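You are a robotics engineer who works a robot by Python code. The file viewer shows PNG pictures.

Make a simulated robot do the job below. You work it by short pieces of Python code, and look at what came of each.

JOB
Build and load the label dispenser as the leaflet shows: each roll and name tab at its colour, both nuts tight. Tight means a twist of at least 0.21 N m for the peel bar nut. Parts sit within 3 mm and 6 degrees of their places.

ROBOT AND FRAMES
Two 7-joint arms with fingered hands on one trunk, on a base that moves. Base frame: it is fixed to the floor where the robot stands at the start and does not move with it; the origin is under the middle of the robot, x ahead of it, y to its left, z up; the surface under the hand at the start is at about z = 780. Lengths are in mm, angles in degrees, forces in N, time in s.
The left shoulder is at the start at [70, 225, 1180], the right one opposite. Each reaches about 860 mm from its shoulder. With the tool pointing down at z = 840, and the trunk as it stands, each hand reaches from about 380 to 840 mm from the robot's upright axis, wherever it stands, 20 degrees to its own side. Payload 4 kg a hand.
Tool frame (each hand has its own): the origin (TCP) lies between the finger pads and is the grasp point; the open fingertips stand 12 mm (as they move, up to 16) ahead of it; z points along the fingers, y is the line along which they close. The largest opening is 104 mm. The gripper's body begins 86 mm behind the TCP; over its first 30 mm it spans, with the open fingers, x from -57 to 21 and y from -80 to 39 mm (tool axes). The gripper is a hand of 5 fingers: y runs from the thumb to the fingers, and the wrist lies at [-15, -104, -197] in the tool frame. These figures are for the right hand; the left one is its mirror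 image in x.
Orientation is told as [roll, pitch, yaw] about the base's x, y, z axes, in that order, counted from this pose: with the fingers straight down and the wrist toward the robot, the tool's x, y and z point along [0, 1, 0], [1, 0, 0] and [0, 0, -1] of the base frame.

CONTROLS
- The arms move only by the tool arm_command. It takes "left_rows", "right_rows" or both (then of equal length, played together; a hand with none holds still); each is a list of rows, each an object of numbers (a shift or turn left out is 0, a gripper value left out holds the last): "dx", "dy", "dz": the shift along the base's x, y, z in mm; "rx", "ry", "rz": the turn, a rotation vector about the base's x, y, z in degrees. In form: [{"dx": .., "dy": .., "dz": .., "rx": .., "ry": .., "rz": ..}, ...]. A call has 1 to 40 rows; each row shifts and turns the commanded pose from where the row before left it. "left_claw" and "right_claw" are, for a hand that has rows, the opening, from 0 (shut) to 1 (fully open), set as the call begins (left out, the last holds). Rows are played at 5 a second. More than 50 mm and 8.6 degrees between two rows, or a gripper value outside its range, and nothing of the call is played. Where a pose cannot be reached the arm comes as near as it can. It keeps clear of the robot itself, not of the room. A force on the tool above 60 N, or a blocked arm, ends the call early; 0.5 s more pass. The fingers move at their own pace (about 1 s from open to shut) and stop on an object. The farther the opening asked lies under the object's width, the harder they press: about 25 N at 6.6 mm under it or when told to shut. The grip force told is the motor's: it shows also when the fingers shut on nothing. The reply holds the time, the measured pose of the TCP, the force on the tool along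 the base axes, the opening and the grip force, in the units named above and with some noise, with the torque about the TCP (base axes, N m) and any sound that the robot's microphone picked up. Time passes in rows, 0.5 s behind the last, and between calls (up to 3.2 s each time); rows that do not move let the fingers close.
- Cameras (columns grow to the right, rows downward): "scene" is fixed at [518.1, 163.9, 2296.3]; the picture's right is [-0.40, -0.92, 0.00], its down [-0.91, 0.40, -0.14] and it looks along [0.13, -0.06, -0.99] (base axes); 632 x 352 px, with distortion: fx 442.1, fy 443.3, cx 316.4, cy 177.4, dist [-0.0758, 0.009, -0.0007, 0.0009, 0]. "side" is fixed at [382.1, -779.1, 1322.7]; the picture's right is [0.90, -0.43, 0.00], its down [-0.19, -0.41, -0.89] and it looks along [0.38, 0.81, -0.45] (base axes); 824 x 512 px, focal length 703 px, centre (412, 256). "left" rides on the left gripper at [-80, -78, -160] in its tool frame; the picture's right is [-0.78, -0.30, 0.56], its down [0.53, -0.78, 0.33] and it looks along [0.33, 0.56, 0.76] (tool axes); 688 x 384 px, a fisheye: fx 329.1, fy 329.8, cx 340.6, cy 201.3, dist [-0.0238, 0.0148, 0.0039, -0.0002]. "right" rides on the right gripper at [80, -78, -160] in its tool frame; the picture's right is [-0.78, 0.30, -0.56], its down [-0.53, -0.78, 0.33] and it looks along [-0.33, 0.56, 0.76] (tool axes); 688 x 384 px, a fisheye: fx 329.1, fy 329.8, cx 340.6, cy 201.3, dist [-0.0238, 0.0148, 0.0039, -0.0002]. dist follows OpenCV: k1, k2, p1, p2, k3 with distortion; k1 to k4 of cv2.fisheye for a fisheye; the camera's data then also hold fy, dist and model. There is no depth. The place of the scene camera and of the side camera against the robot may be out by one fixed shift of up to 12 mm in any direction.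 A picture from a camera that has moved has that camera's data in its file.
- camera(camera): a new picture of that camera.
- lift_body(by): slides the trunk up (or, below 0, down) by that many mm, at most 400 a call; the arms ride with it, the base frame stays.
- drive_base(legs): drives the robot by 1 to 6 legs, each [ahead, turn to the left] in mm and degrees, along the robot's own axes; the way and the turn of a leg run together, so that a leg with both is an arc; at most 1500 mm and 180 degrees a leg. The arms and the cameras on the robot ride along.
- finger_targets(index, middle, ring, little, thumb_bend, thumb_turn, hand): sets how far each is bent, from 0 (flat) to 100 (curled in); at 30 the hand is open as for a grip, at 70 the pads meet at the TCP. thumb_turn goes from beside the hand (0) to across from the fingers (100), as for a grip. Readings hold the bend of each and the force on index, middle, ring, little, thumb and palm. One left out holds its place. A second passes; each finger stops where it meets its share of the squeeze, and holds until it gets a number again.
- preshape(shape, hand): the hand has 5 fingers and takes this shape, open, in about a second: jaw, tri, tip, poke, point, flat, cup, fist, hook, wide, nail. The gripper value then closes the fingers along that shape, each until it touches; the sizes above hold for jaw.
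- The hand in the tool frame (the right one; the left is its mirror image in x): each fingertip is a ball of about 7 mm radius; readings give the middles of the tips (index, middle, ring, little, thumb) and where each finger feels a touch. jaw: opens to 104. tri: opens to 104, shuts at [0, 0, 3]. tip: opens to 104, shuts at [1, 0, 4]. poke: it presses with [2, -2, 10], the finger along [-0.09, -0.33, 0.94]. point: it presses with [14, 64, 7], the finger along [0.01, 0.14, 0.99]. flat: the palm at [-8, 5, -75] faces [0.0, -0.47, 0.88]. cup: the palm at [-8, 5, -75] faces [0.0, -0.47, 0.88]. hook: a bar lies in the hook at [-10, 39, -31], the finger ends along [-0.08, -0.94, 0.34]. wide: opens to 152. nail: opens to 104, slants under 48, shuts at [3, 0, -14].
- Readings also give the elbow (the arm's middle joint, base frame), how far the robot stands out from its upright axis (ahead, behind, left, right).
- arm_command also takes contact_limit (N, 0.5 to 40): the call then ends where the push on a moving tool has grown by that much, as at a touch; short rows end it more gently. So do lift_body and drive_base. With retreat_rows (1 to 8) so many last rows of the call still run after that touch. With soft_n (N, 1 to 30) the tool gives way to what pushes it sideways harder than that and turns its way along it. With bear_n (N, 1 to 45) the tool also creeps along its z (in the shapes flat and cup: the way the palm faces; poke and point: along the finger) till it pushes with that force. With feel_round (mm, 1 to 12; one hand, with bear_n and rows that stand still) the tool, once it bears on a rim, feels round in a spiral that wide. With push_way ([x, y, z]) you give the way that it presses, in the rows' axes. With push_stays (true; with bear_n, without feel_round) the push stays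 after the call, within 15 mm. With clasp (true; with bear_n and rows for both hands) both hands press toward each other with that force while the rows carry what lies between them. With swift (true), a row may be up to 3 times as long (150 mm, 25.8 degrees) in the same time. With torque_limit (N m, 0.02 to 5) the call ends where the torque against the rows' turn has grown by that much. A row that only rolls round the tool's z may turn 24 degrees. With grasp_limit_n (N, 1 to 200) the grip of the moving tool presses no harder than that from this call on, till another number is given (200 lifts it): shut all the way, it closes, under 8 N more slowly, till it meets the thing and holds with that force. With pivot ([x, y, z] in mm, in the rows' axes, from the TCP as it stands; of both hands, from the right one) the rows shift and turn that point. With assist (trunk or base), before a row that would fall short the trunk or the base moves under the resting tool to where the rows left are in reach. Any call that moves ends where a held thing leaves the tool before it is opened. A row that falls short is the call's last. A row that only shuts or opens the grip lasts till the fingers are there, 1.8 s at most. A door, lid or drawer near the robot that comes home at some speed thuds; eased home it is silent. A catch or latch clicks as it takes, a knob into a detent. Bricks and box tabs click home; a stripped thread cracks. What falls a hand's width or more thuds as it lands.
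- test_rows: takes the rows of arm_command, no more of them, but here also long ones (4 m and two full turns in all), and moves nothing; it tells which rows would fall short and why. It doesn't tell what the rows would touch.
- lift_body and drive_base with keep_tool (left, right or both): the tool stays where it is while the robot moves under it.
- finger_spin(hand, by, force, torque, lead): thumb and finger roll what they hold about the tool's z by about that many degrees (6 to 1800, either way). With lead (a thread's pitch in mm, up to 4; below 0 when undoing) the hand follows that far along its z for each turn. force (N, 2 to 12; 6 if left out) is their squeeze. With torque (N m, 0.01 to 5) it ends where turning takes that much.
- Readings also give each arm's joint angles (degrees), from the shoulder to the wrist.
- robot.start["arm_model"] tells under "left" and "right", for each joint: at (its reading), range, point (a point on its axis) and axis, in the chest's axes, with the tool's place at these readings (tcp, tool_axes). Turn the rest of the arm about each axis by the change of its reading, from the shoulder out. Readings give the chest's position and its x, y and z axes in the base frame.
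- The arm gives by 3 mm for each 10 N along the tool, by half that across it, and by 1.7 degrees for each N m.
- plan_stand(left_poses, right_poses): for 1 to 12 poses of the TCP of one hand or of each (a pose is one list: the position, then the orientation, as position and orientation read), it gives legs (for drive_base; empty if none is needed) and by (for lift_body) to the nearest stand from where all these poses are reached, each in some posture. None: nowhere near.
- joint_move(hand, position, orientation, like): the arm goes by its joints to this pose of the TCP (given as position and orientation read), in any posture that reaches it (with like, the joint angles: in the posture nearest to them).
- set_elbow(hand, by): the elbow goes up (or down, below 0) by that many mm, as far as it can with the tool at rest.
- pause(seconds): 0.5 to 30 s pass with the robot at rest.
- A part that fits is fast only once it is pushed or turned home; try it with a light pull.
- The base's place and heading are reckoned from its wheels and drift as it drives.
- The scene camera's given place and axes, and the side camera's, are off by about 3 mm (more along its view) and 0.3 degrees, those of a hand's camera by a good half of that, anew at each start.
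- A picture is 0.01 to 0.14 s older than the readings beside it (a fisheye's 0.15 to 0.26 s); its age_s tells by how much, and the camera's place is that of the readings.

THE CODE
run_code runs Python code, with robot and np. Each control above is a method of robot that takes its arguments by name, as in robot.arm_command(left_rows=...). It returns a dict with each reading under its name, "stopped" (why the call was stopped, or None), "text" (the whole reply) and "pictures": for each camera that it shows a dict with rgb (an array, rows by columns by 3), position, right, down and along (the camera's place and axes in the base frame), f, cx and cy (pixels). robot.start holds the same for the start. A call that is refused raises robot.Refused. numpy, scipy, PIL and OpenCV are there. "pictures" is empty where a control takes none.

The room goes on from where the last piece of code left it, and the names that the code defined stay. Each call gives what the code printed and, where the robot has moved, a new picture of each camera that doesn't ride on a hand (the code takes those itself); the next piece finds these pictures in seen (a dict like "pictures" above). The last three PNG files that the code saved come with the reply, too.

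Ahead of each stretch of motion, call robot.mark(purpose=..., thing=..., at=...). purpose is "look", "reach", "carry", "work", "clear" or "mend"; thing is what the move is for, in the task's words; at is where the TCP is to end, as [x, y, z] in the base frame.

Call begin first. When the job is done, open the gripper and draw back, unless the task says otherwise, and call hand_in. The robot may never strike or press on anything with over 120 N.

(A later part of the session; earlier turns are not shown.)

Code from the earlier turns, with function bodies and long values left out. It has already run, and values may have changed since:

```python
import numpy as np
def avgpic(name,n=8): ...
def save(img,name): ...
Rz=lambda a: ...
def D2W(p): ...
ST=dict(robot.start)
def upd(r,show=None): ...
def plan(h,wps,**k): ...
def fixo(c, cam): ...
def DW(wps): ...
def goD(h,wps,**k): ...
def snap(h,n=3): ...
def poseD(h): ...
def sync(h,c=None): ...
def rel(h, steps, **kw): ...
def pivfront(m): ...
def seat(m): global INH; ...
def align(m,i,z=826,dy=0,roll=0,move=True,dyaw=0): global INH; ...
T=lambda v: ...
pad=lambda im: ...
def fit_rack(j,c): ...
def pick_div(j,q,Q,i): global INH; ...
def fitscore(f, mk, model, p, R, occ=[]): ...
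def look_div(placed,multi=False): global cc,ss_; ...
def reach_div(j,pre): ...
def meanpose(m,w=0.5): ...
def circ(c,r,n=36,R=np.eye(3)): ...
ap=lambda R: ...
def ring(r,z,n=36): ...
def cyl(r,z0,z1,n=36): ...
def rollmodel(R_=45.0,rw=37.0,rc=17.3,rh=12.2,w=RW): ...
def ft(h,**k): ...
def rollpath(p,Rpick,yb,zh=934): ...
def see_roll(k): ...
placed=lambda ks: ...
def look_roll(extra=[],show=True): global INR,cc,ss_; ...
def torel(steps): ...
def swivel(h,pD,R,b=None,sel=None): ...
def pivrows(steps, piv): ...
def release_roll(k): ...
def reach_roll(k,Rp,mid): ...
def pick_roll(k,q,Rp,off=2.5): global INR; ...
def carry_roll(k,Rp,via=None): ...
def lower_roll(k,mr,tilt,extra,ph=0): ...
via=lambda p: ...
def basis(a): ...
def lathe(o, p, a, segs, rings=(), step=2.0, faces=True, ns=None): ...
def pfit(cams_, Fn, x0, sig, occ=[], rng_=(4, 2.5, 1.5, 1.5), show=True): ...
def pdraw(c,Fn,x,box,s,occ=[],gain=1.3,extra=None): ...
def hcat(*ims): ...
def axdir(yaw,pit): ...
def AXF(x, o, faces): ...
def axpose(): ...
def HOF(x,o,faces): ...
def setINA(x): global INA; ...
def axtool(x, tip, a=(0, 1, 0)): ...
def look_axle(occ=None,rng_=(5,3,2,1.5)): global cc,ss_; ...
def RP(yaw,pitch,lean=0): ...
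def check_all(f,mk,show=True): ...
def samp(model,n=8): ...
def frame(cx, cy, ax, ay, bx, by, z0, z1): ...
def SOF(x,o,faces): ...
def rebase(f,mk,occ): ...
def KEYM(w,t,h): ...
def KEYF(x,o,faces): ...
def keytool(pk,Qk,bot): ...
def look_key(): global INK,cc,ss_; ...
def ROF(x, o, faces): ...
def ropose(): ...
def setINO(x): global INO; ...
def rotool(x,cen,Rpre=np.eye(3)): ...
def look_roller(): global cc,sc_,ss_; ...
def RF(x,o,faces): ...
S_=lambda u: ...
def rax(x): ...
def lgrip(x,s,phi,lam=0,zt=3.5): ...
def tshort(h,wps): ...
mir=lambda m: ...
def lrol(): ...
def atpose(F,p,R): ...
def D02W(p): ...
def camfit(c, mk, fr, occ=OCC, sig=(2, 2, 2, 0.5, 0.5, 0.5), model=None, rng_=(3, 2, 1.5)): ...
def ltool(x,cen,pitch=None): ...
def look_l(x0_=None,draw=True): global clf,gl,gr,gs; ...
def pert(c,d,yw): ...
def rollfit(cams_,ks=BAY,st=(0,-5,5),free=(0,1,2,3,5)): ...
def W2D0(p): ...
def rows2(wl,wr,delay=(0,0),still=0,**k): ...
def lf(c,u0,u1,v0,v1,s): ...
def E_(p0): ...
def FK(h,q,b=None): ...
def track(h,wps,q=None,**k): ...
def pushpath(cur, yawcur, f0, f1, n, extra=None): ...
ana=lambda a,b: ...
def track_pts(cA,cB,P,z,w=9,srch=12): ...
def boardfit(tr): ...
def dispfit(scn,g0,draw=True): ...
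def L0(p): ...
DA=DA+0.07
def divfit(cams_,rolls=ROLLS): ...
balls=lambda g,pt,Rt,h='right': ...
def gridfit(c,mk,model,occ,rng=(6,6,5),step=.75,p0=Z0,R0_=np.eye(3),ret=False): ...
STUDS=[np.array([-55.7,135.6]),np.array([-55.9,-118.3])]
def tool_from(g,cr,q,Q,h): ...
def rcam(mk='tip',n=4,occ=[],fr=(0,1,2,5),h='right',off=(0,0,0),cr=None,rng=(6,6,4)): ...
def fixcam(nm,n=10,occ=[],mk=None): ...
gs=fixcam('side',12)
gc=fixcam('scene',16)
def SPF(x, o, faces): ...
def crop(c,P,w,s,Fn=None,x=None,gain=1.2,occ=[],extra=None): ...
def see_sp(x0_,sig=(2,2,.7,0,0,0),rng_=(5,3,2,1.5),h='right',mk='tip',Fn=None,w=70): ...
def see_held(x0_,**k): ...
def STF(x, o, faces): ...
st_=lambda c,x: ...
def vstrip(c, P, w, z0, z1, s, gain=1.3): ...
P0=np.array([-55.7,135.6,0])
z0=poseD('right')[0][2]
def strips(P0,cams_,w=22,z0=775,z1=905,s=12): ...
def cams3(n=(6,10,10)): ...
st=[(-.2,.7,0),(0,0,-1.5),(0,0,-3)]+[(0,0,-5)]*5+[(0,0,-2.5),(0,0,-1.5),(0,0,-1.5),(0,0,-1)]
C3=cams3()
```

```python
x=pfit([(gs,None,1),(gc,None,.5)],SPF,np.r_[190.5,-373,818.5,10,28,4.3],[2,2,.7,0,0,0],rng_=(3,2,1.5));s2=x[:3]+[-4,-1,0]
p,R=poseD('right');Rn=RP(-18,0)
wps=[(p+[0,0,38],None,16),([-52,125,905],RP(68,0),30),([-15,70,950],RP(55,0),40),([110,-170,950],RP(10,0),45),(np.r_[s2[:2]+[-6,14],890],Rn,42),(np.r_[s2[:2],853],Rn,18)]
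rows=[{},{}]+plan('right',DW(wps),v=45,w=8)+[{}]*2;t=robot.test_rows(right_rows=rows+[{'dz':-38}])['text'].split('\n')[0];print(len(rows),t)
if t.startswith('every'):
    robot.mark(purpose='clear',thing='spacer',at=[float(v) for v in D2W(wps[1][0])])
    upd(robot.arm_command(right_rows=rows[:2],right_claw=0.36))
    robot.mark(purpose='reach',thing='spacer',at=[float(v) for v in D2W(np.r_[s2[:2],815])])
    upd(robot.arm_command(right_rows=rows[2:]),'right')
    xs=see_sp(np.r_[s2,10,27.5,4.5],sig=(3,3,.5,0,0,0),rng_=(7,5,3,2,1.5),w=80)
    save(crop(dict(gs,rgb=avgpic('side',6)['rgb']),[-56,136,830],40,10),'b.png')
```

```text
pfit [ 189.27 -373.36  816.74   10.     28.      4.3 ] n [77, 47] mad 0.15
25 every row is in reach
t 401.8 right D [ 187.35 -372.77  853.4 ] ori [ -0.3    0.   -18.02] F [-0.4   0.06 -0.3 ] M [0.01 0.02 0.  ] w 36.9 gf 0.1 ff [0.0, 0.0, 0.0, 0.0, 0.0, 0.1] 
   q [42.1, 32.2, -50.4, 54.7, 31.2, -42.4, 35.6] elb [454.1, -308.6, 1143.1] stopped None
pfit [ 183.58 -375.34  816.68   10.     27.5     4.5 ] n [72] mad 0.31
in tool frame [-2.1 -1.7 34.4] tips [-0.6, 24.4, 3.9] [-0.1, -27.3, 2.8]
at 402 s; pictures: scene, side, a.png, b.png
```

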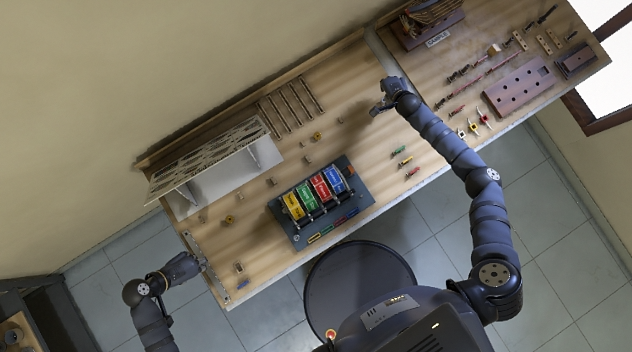

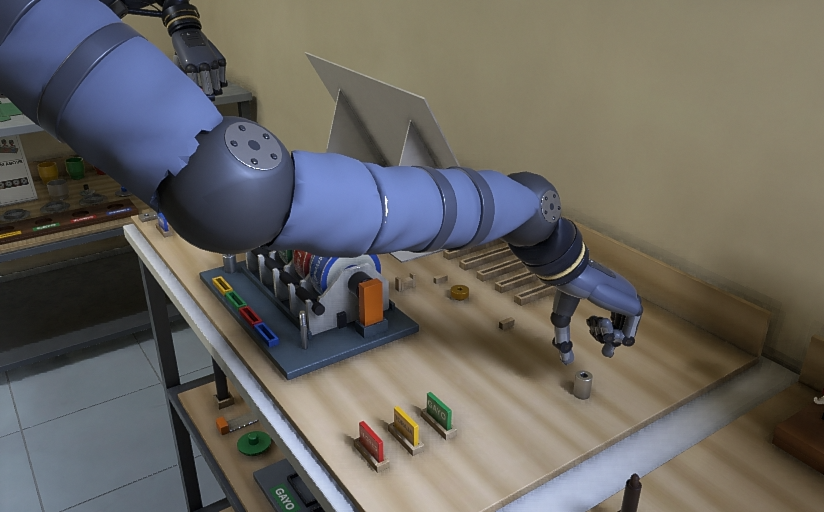

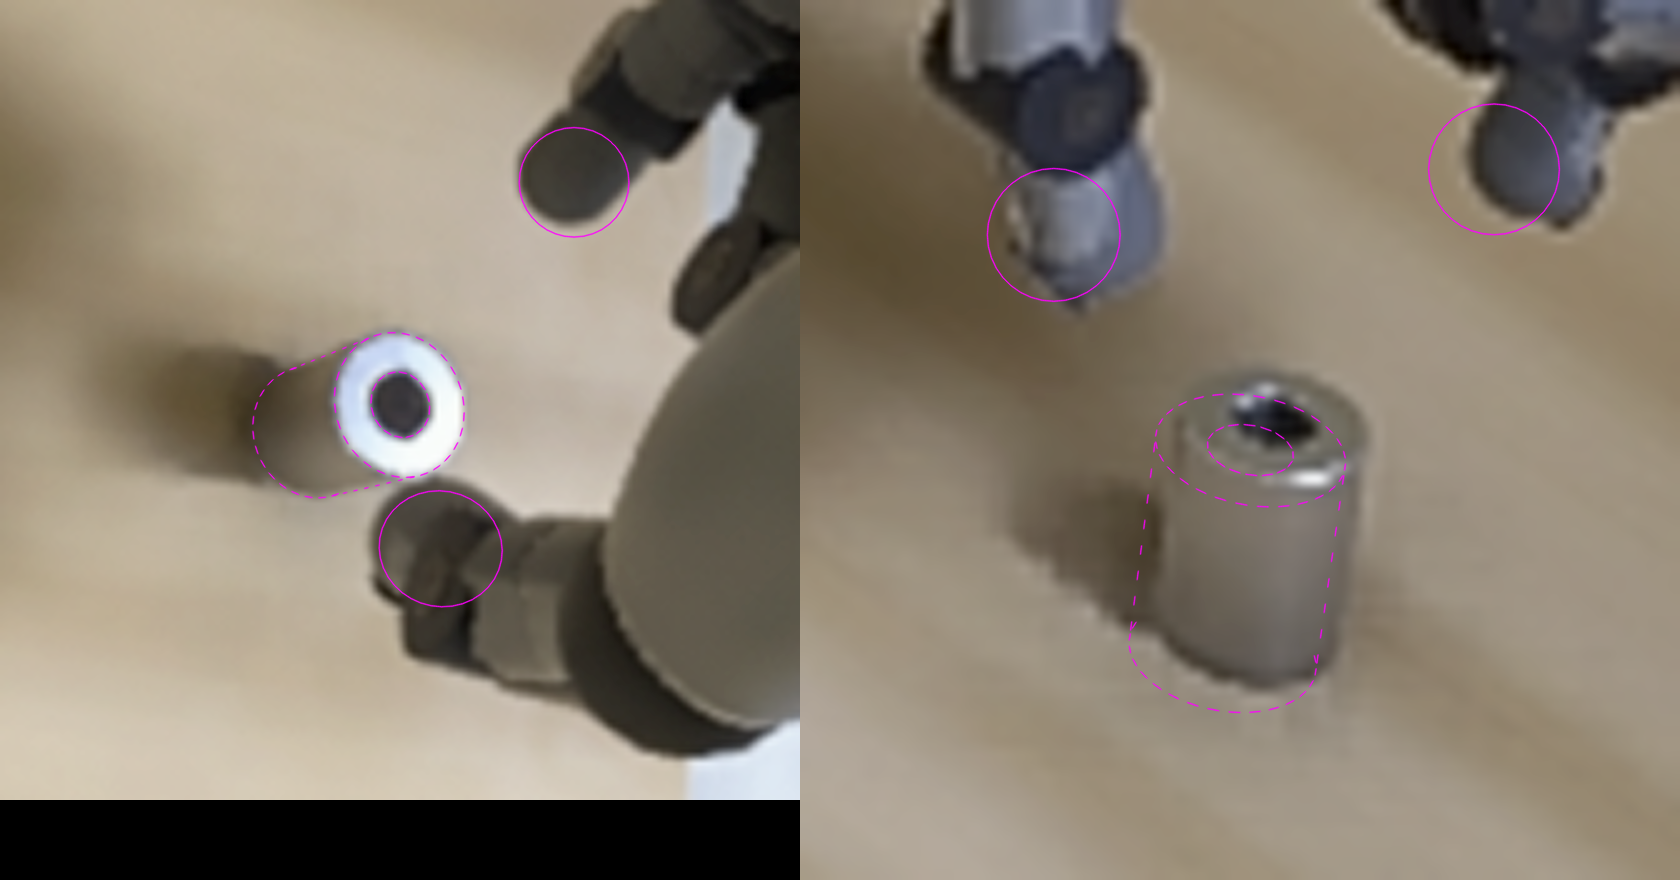

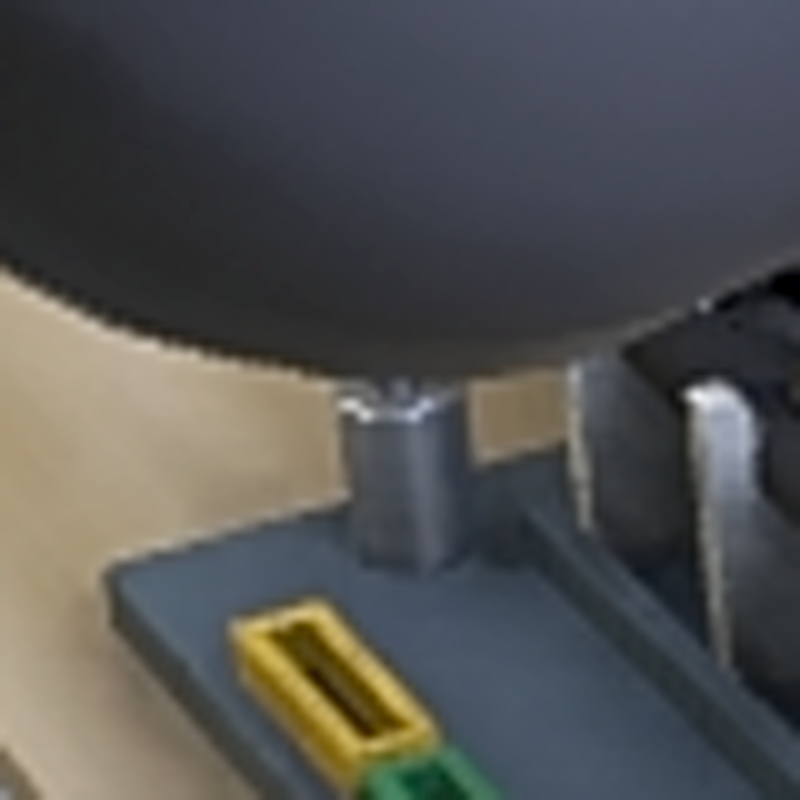

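```python
p,R=poseD('right');tgt=p+R@[-1.7,-1.1,0];tgt[2]=814.5
goD('right',[(np.r_[tgt[:2],832],None,14),(tgt,None,9)],still=1)
xs=see_sp(np.r_[xs[:2]+(R@[.8,-.8,0])[:2],818.7,10,27.5,4.5],sig=(2,2,.4,0,0,0))
```

```text
t 403.1 right D [ 184.11 -375.63  816.  ] ori [ -0.3    0.   -18.02] F [0.07 0.49 0.4 ] M [0.03 0.01 0.02] w 36.9 gf 0.1 ff [0.0, 0.1, 0.0, 0.0, 0.1, 0.1] 
   q [41.6, 28.6, -50.6, 46.3, 31.1, -36.2, 33.4] elb [459.9, -289.5, 1135.4] stopped None
pfit [ 182.73 -374.65  815.27   10.     27.5     4.5 ] n [72] mad 0.20
in tool frame [ 0.8  0.2 -0.4] tips [-0.6, 24.4, 3.9] [-0.1, -27.3, 2.8]
at 403 s; pictures: scene, side, a.png
```

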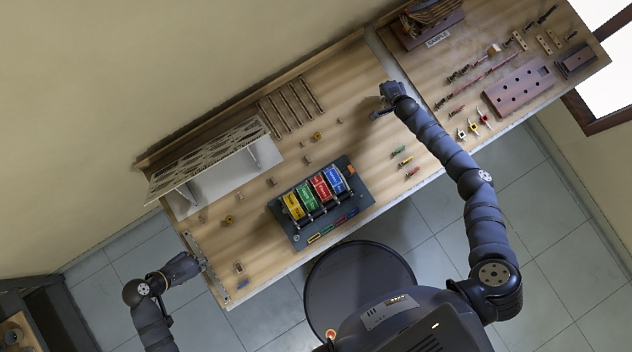

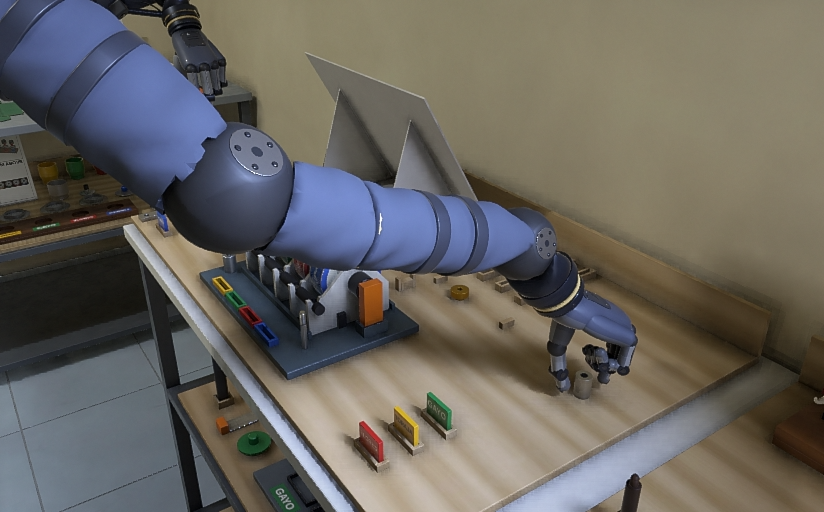

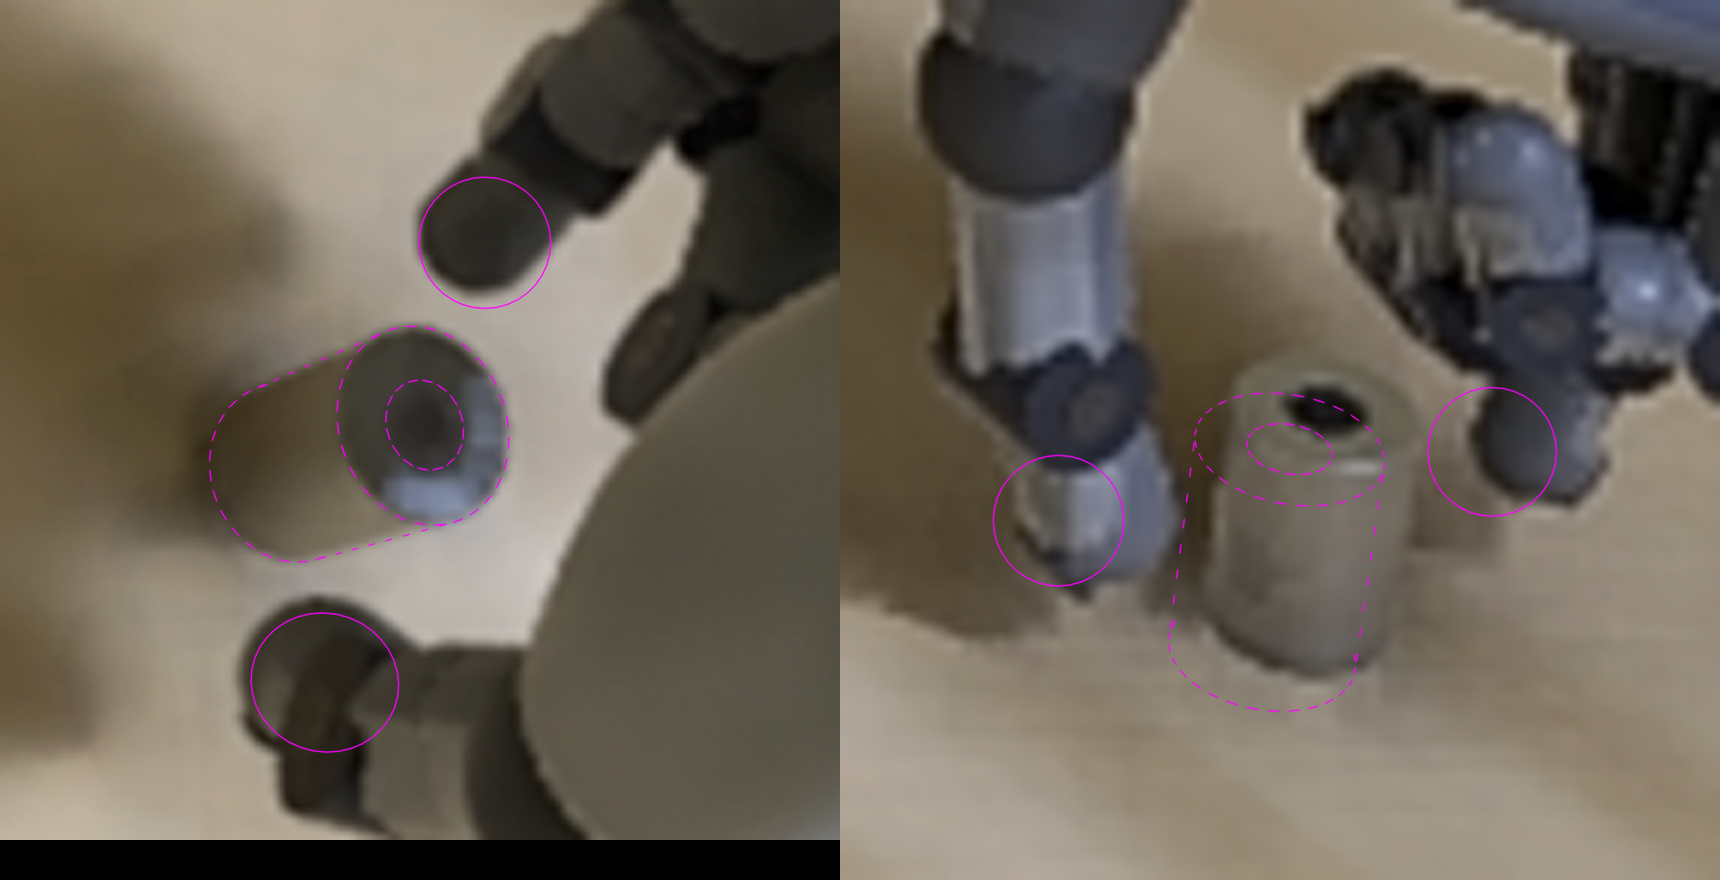

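```python
p,R=poseD('right')
r=rel('right',[tuple(R@[1.8,0,1.0]),(0,0,0)]);r=rel('right',[(0,0,0)]*4,claw=0.0,grasp_limit_n=8);print(ST['right_fingertips'],ST['right_touch'])
sync('right');p,R=poseD('right')
xs=see_sp(np.r_[p+R@[0,-1.4,-4.2],10,27.5,4.5],sig=(1,1,0,0,0,0),rng_=(3,2,1.5))
```

```text
t 403.6 right D [ 185.64 -373.43  814.9 ] ori [ -0.3    0.   -18.02] F [ 0.66 -0.3  -0.2 ] M [-0.02 -0.03 -0.01] w 36.9 gf 0.1 ff [0.1, 0.1, 0.0, 0.0, 0.0, 0.0] 
   q [41.5, 28.3, -50.6, 46.2, 30.7, -36.2, 33.8] elb [457.3, -289.9, 1132.5] stopped None
t 406.1 right D [ 185.43 -373.5   814.8 ] ori [ -0.3    0.   -18.02] F [ 0.34  0.25 -0.9 ] M [0.   0.03 0.  ] w 15.1 gf 7.7 ff [6.8, 0.0, 0.0, 0.1, 6.9, 0.1] 
   q [41.5, 28.3, -50.6, 46.2, 30.7, -36.2, 33.8] elb [457.3, -289.9, 1132.5] stopped None
[[1.1, 12.5, 3.7], [-8.5, -3.1, -57.1], [-24.7, -6.2, -63.8], [-37.1, -6.4, -70.0], [0.3, -17.7, 2.9]] [[1.7, 7.7, 3.7], None, None, None, [0.3, -11.1, 2.7]]
pfit [ 182.4  -372.89  819.15   10.     27.5     4.5 ] n [61] mad 0.29
in tool frame [-1.1 -1.4 -4.2] tips [1.1, 12.5, 3.7] [0.3, -17.7, 2.9]
at 406 s; pictures: scene, side, a.png
```

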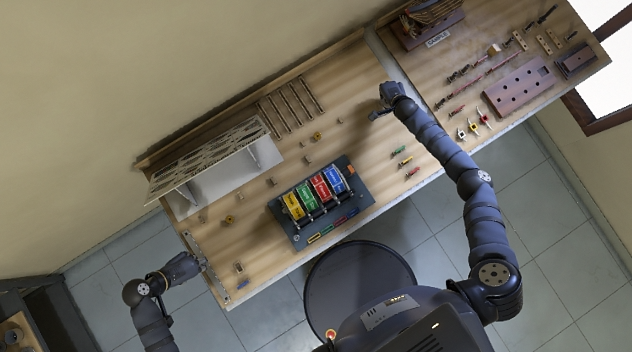

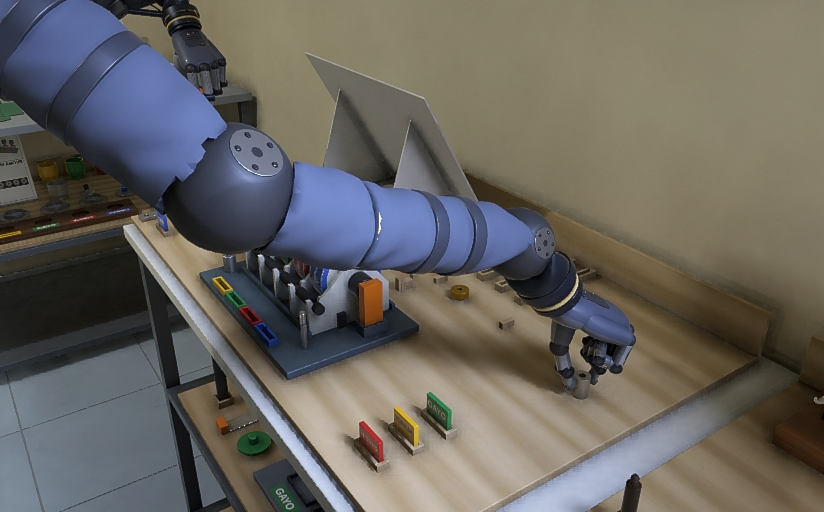

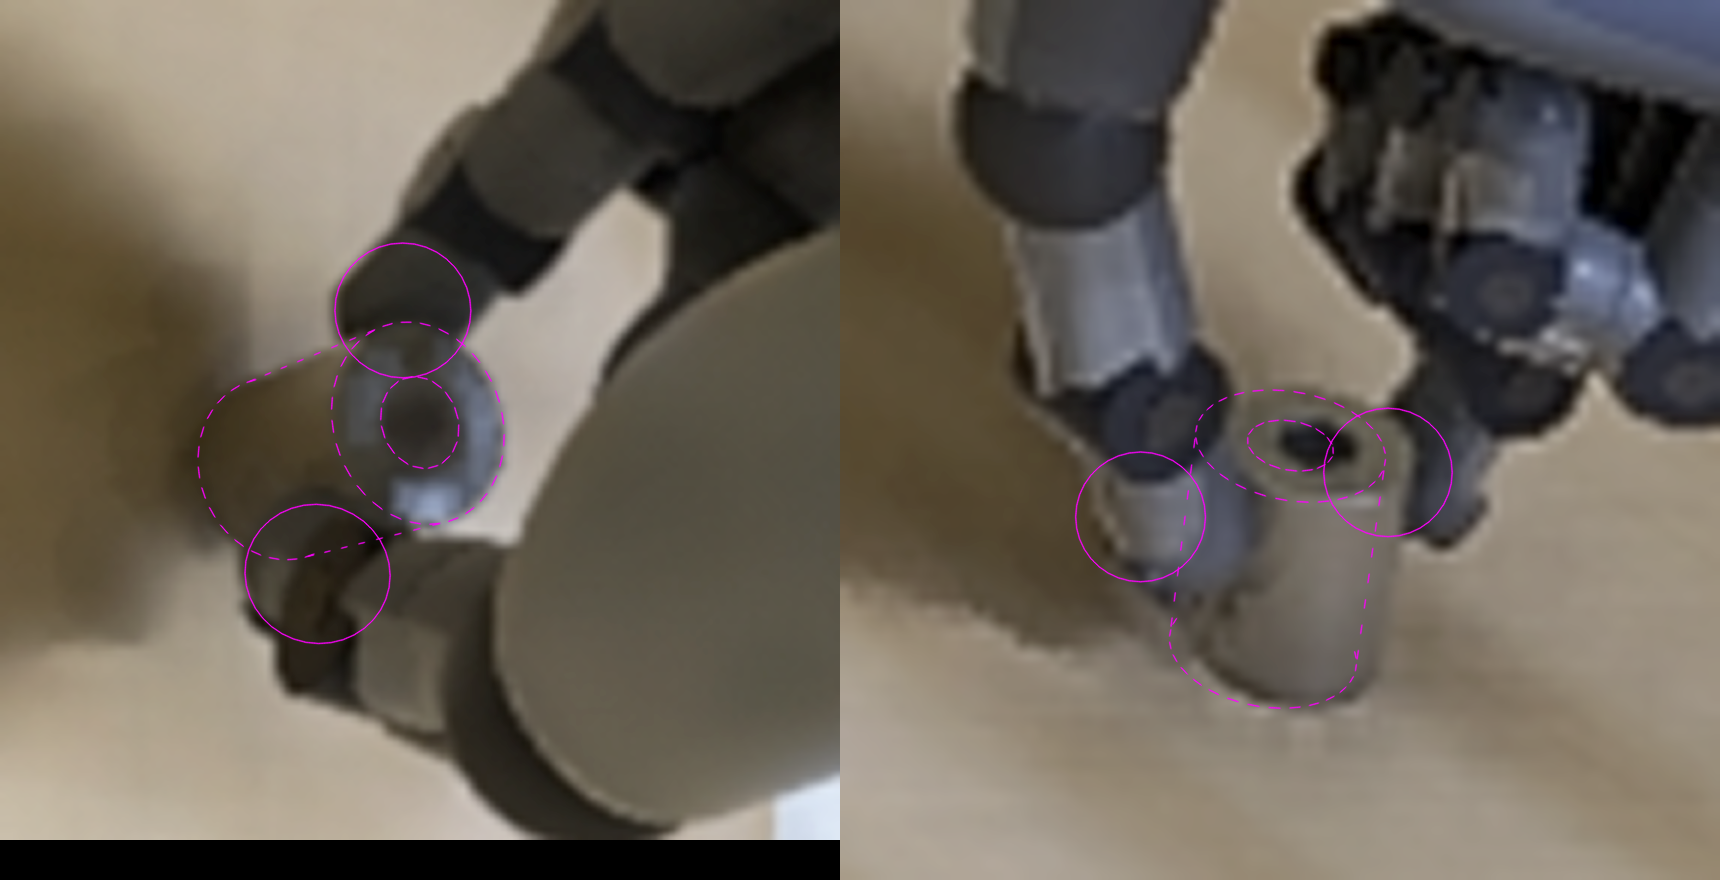

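```python
p,R=poseD('right');INS=R.T@(xs[:3]-p);Rt=RP(-25,0);Rd=Rz(-DA)@Rt
tg=np.r_[STUDS[1]+[0.5,0.7],0]-Rd@INS;tg[2]=886.5
wps=[(p+[0,0,25],None,14),([130,-320,895],RP(-20,0),40),([-40,-140,915],Rt,42),(tg+[0,0,14],Rt,20),(tg,Rt,9)]
t=robot.test_rows(right_rows=plan('right',DW(wps+[(tg-[0,0,58],Rt,20)])))['text'].split('\n')[0];print(t)
if t.startswith('every'):
    robot.mark(purpose='carry',thing='spacer',at=[float(v) for v in D2W(np.r_[tg[:2],829])])
    goD('right',wps,still=2);print(ST['right_fingertips'])
    P0=np.r_[STUDS[1],0];C3=cams3();print(poseD('right')[0]);strips(P0,C3,z0=795,z1=905)
```

```text
every row is in reach
t 409.9 right D [ -53.79 -119.99  887.2 ] ori [  0.1    0.1  -24.92] F [ 0.14  0.28 -0.5 ] M [-0.02 -0.03  0.02] w 15.2 gf 8.2 ff [6.7, 0.1, 0.0, 0.1, 6.7, 0.2] 
   q [14.6, 30.8, -60.6, 117.6, -8.7, -90.4, 80.1] elb [334.8, -305.4, 1068.1] stopped None
[[1.1, 12.5, 3.7], [-8.3, -3.6, -58.7], [-25.0, -4.2, -65.3], [-37.3, -5.8, -71.0], [2.4, -16.4, 2.5]]
[ -56.3  -118.42  885.75]
[array([-0.94, -0.35,  0.  ]), array([-1.  , -0.01,  0.  ]), array([ 0.92, -0.4 ,  0.  ])]
at 410 s; pictures: scene, side, a.png
```

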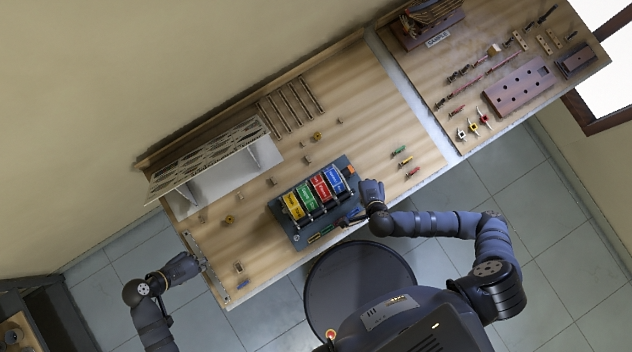

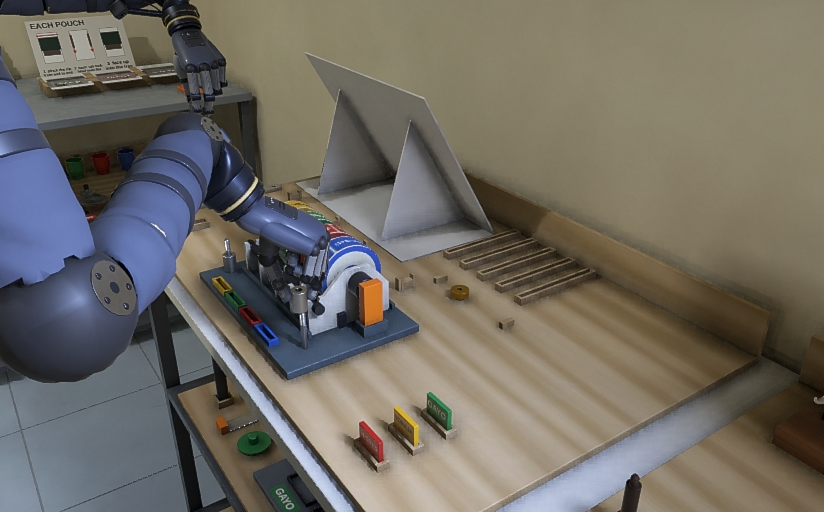

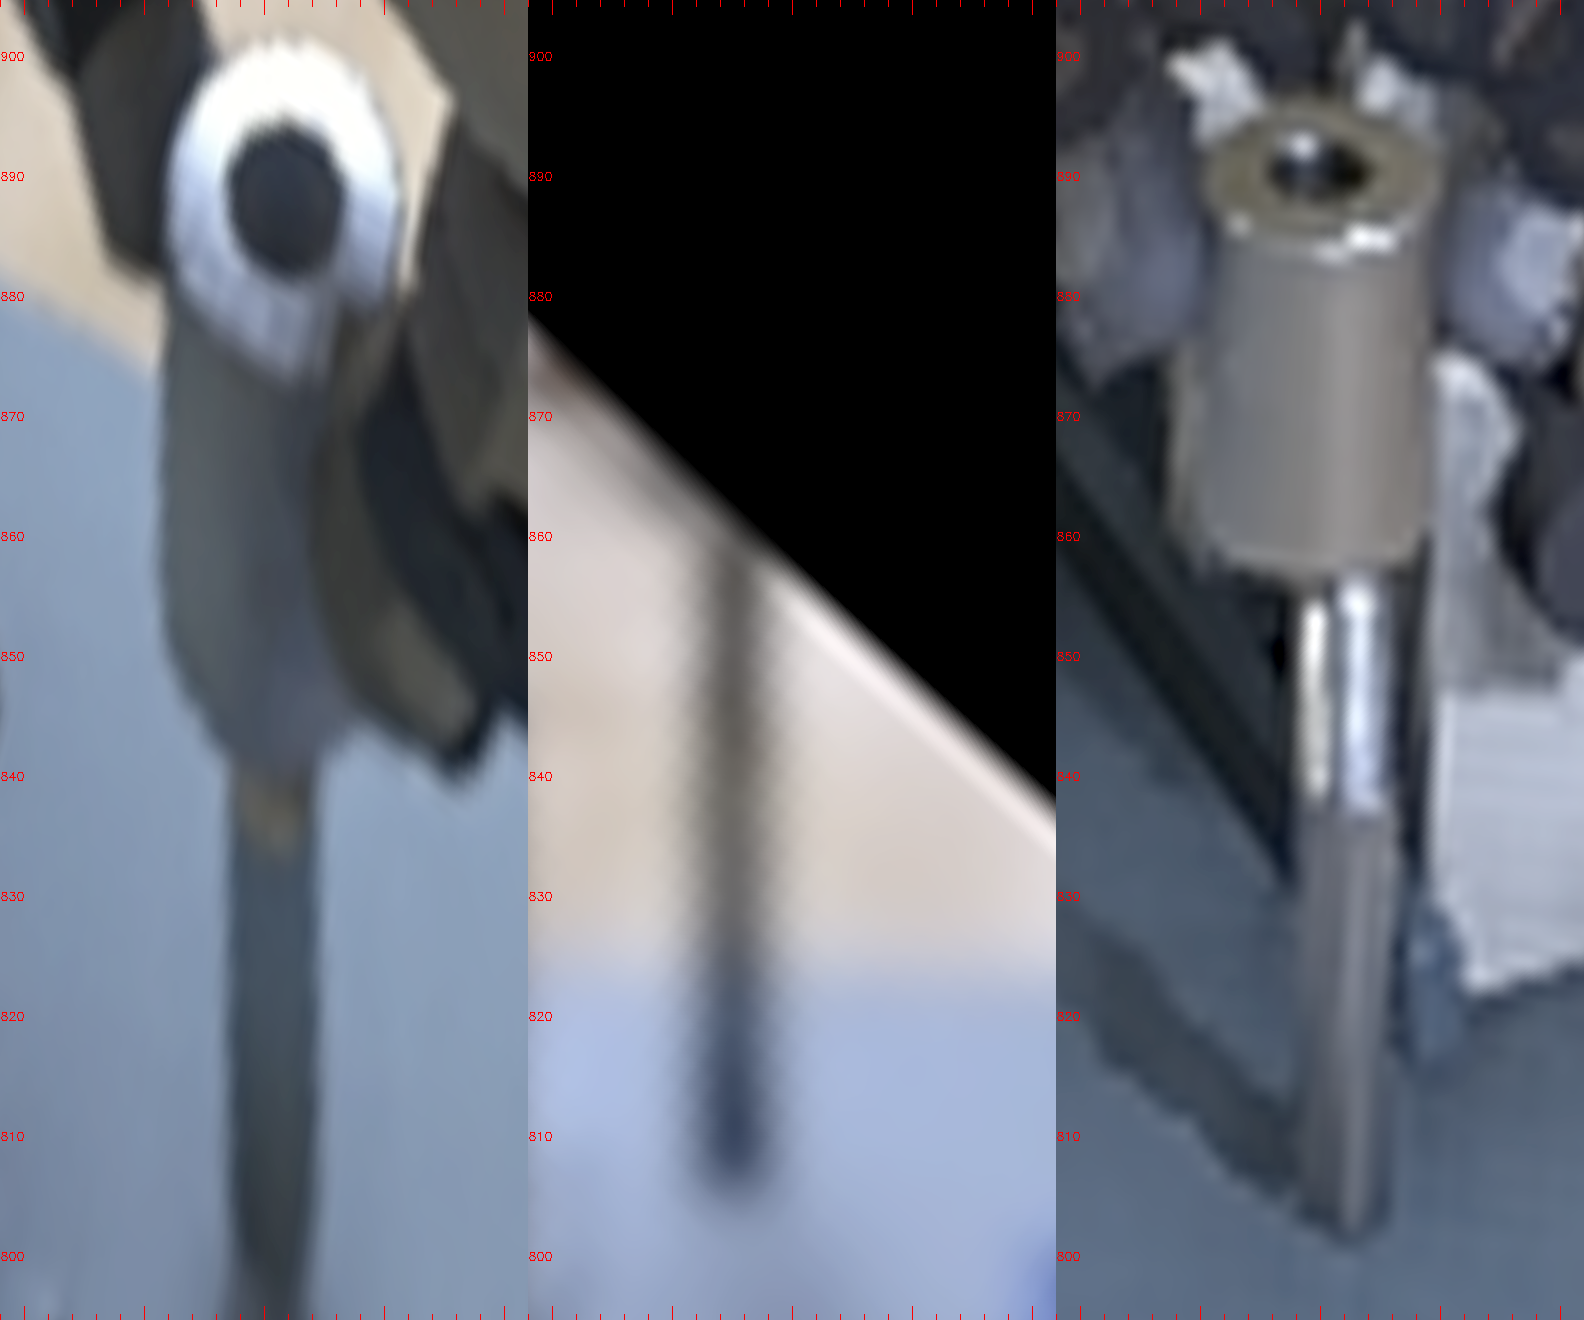

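```python
import inspect
print(P0, STUDS)
print(poseD('right'))
```

```text
[ -55.9 -118.3    0. ] [array([-55.7, 135.6]), array([ -55.9, -118.3])]
(array([ -56.3 , -118.42,  885.75]), array([[ 0.42,  0.91, -0.  ],
       [ 0.91, -0.42,  0.  ],
       [ 0.  , -0.  , -1.  ]]))
at 410 s; pictures: none, as the robot has not moved
```

```python
robot.mark(purpose="carry",thing="spacer onto the right stud",at=[float(a) for a in D2W([-55.0,-121.3,829.5])])
r=rel('right',[(1.3,-2.9,-1),(0,0,0)])
C3=cams3();strips(P0,C3)
```

```text
t 410.6 right D [ -52.62 -120.26  886.3 ] ori [  0.1    0.2  -24.92] F [ 1.92  0.02 -0.5 ] M [-0.02  0.02 -0.01] w 15.1 gf 8.0 ff [6.8, 0.1, 0.0, 0.0, 6.6, 0.1] 
   q [14.6, 31.0, -60.3, 117.4, -8.5, -90.1, 80.0] elb [333.5, -300.4, 1067.5] stopped None
[array([-0.94, -0.33,  0.  ]), array([-1.  , -0.01,  0.  ]), array([ 0.92, -0.4 ,  0.  ])]
at 411 s; pictures: scene, side, a.png
```

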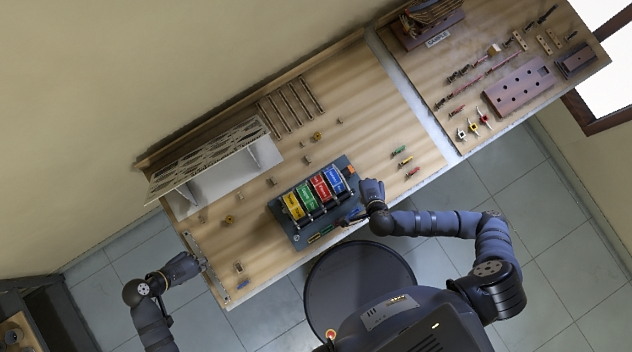

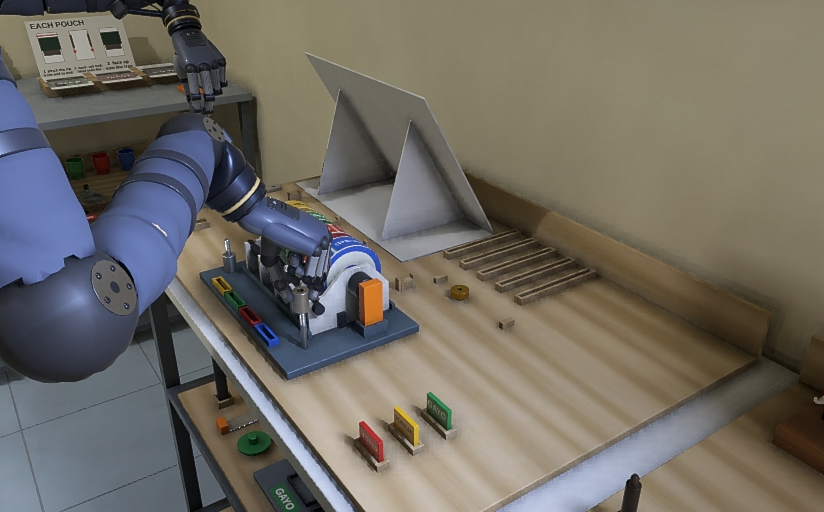

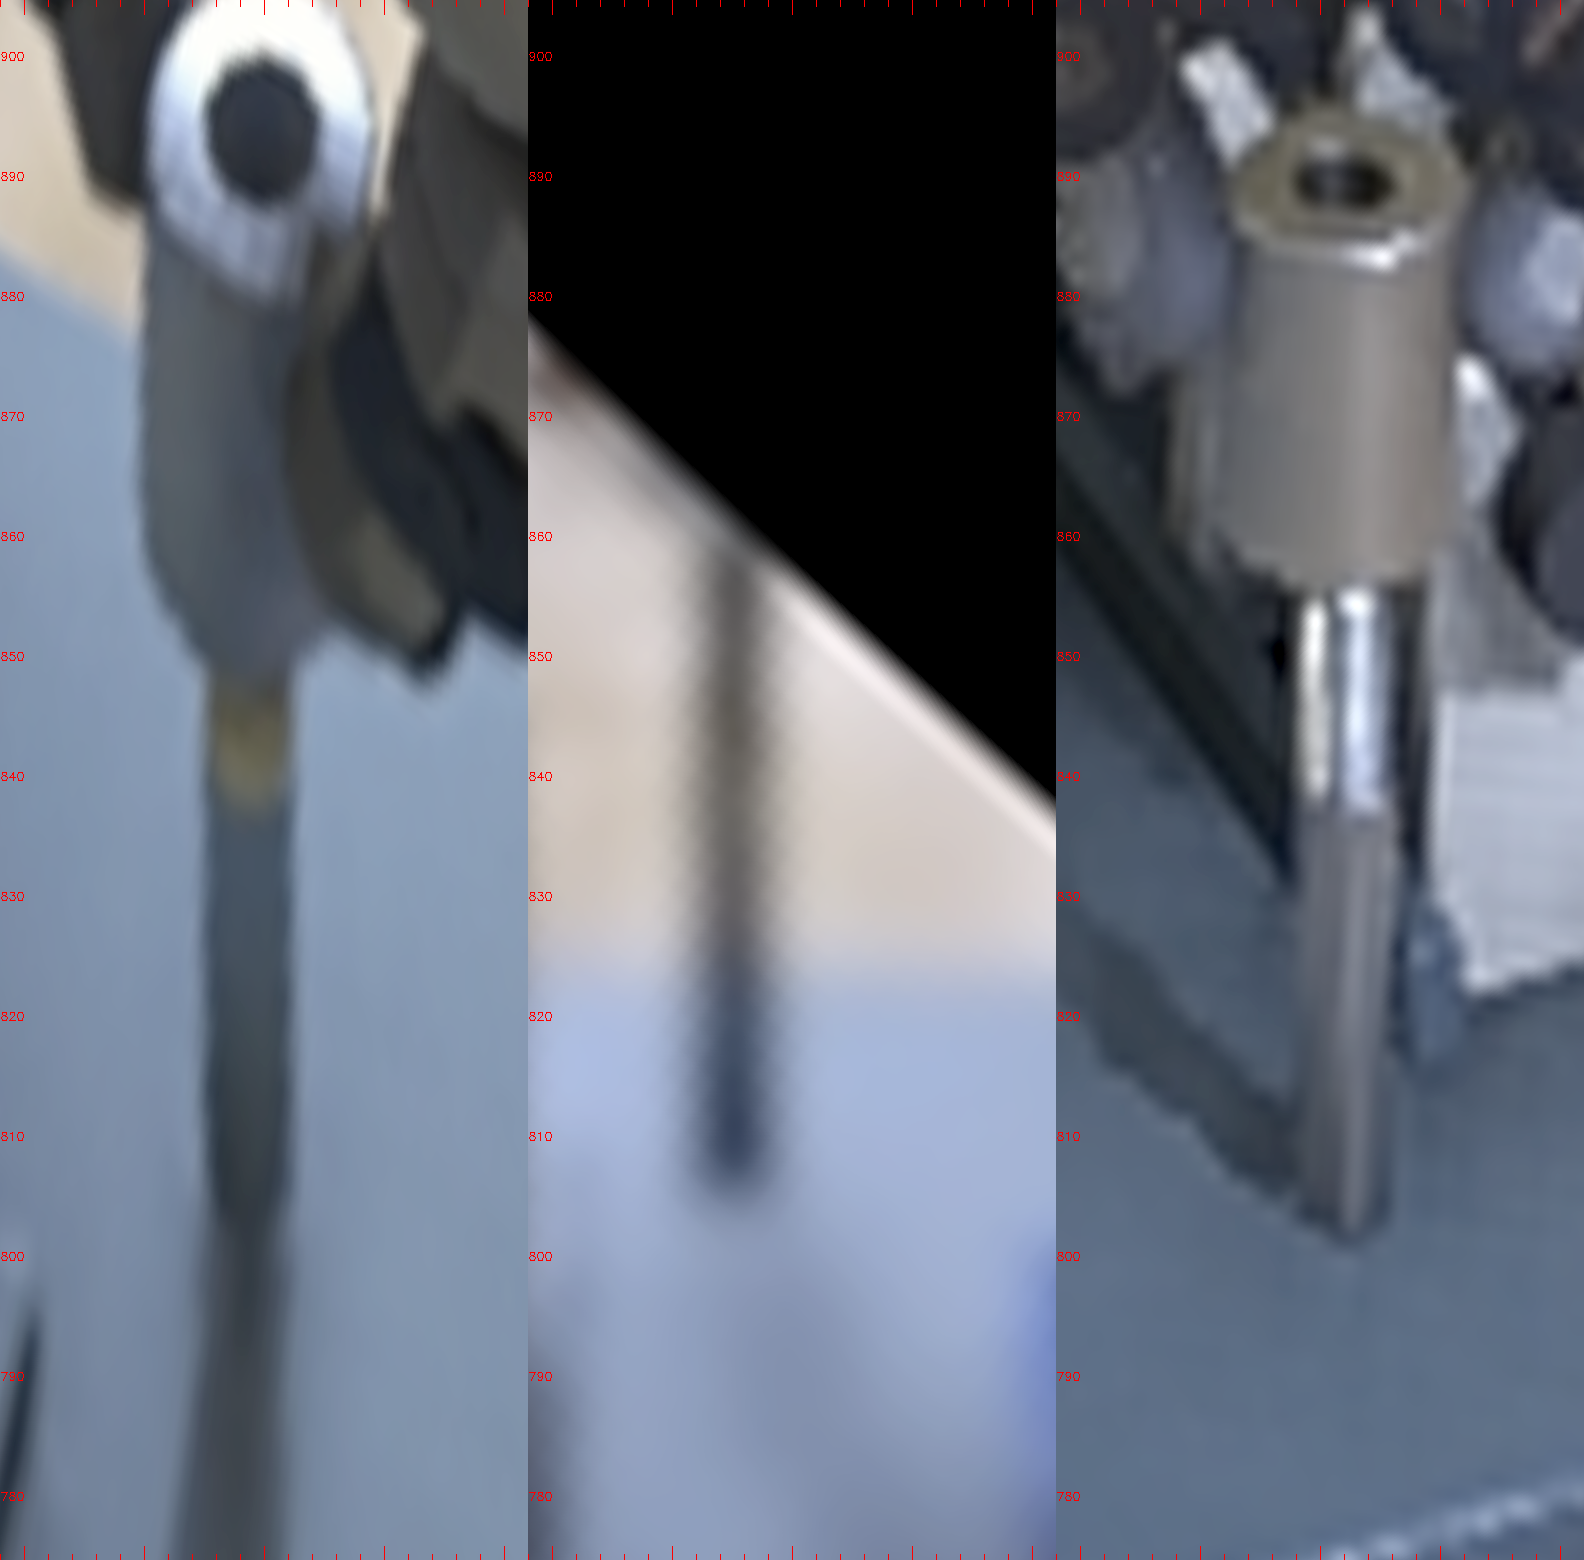

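```python
r=rel('right',[(0.5,-0.5,-2),(0,0,-3),(0,0,-3),(0,0,-4),(0,0,-5),(0,0,-5)],contact_limit=3)
C3=cams3();strips(P0,C3)
```

```text
t 412.7 right D [ -51.92 -121.68  865.3 ] ori [  0.1    0.1  -24.92] F [-0.29  2.16  1.2 ] M [-0.01 -0.01 -0.04] w 15.1 gf 8.1 ff [6.9, 0.0, 0.0, 0.0, 7.4, 0.0] 
   q [14.2, 31.1, -61.6, 114.0, -9.4, -86.6, 81.9] elb [331.2, -303.7, 1068.3] stopped stopped in row 6 (right hand): the force on the tool changed by as much as was asked; the commanded pose now lies on the row's line, as far along as the tool got
[array([-0.94, -0.34,  0.  ]), array([-1.  , -0.01,  0.  ]), array([ 0.92, -0.4 ,  0.  ])]
at 413 s; pictures: scene, side, a.png
```

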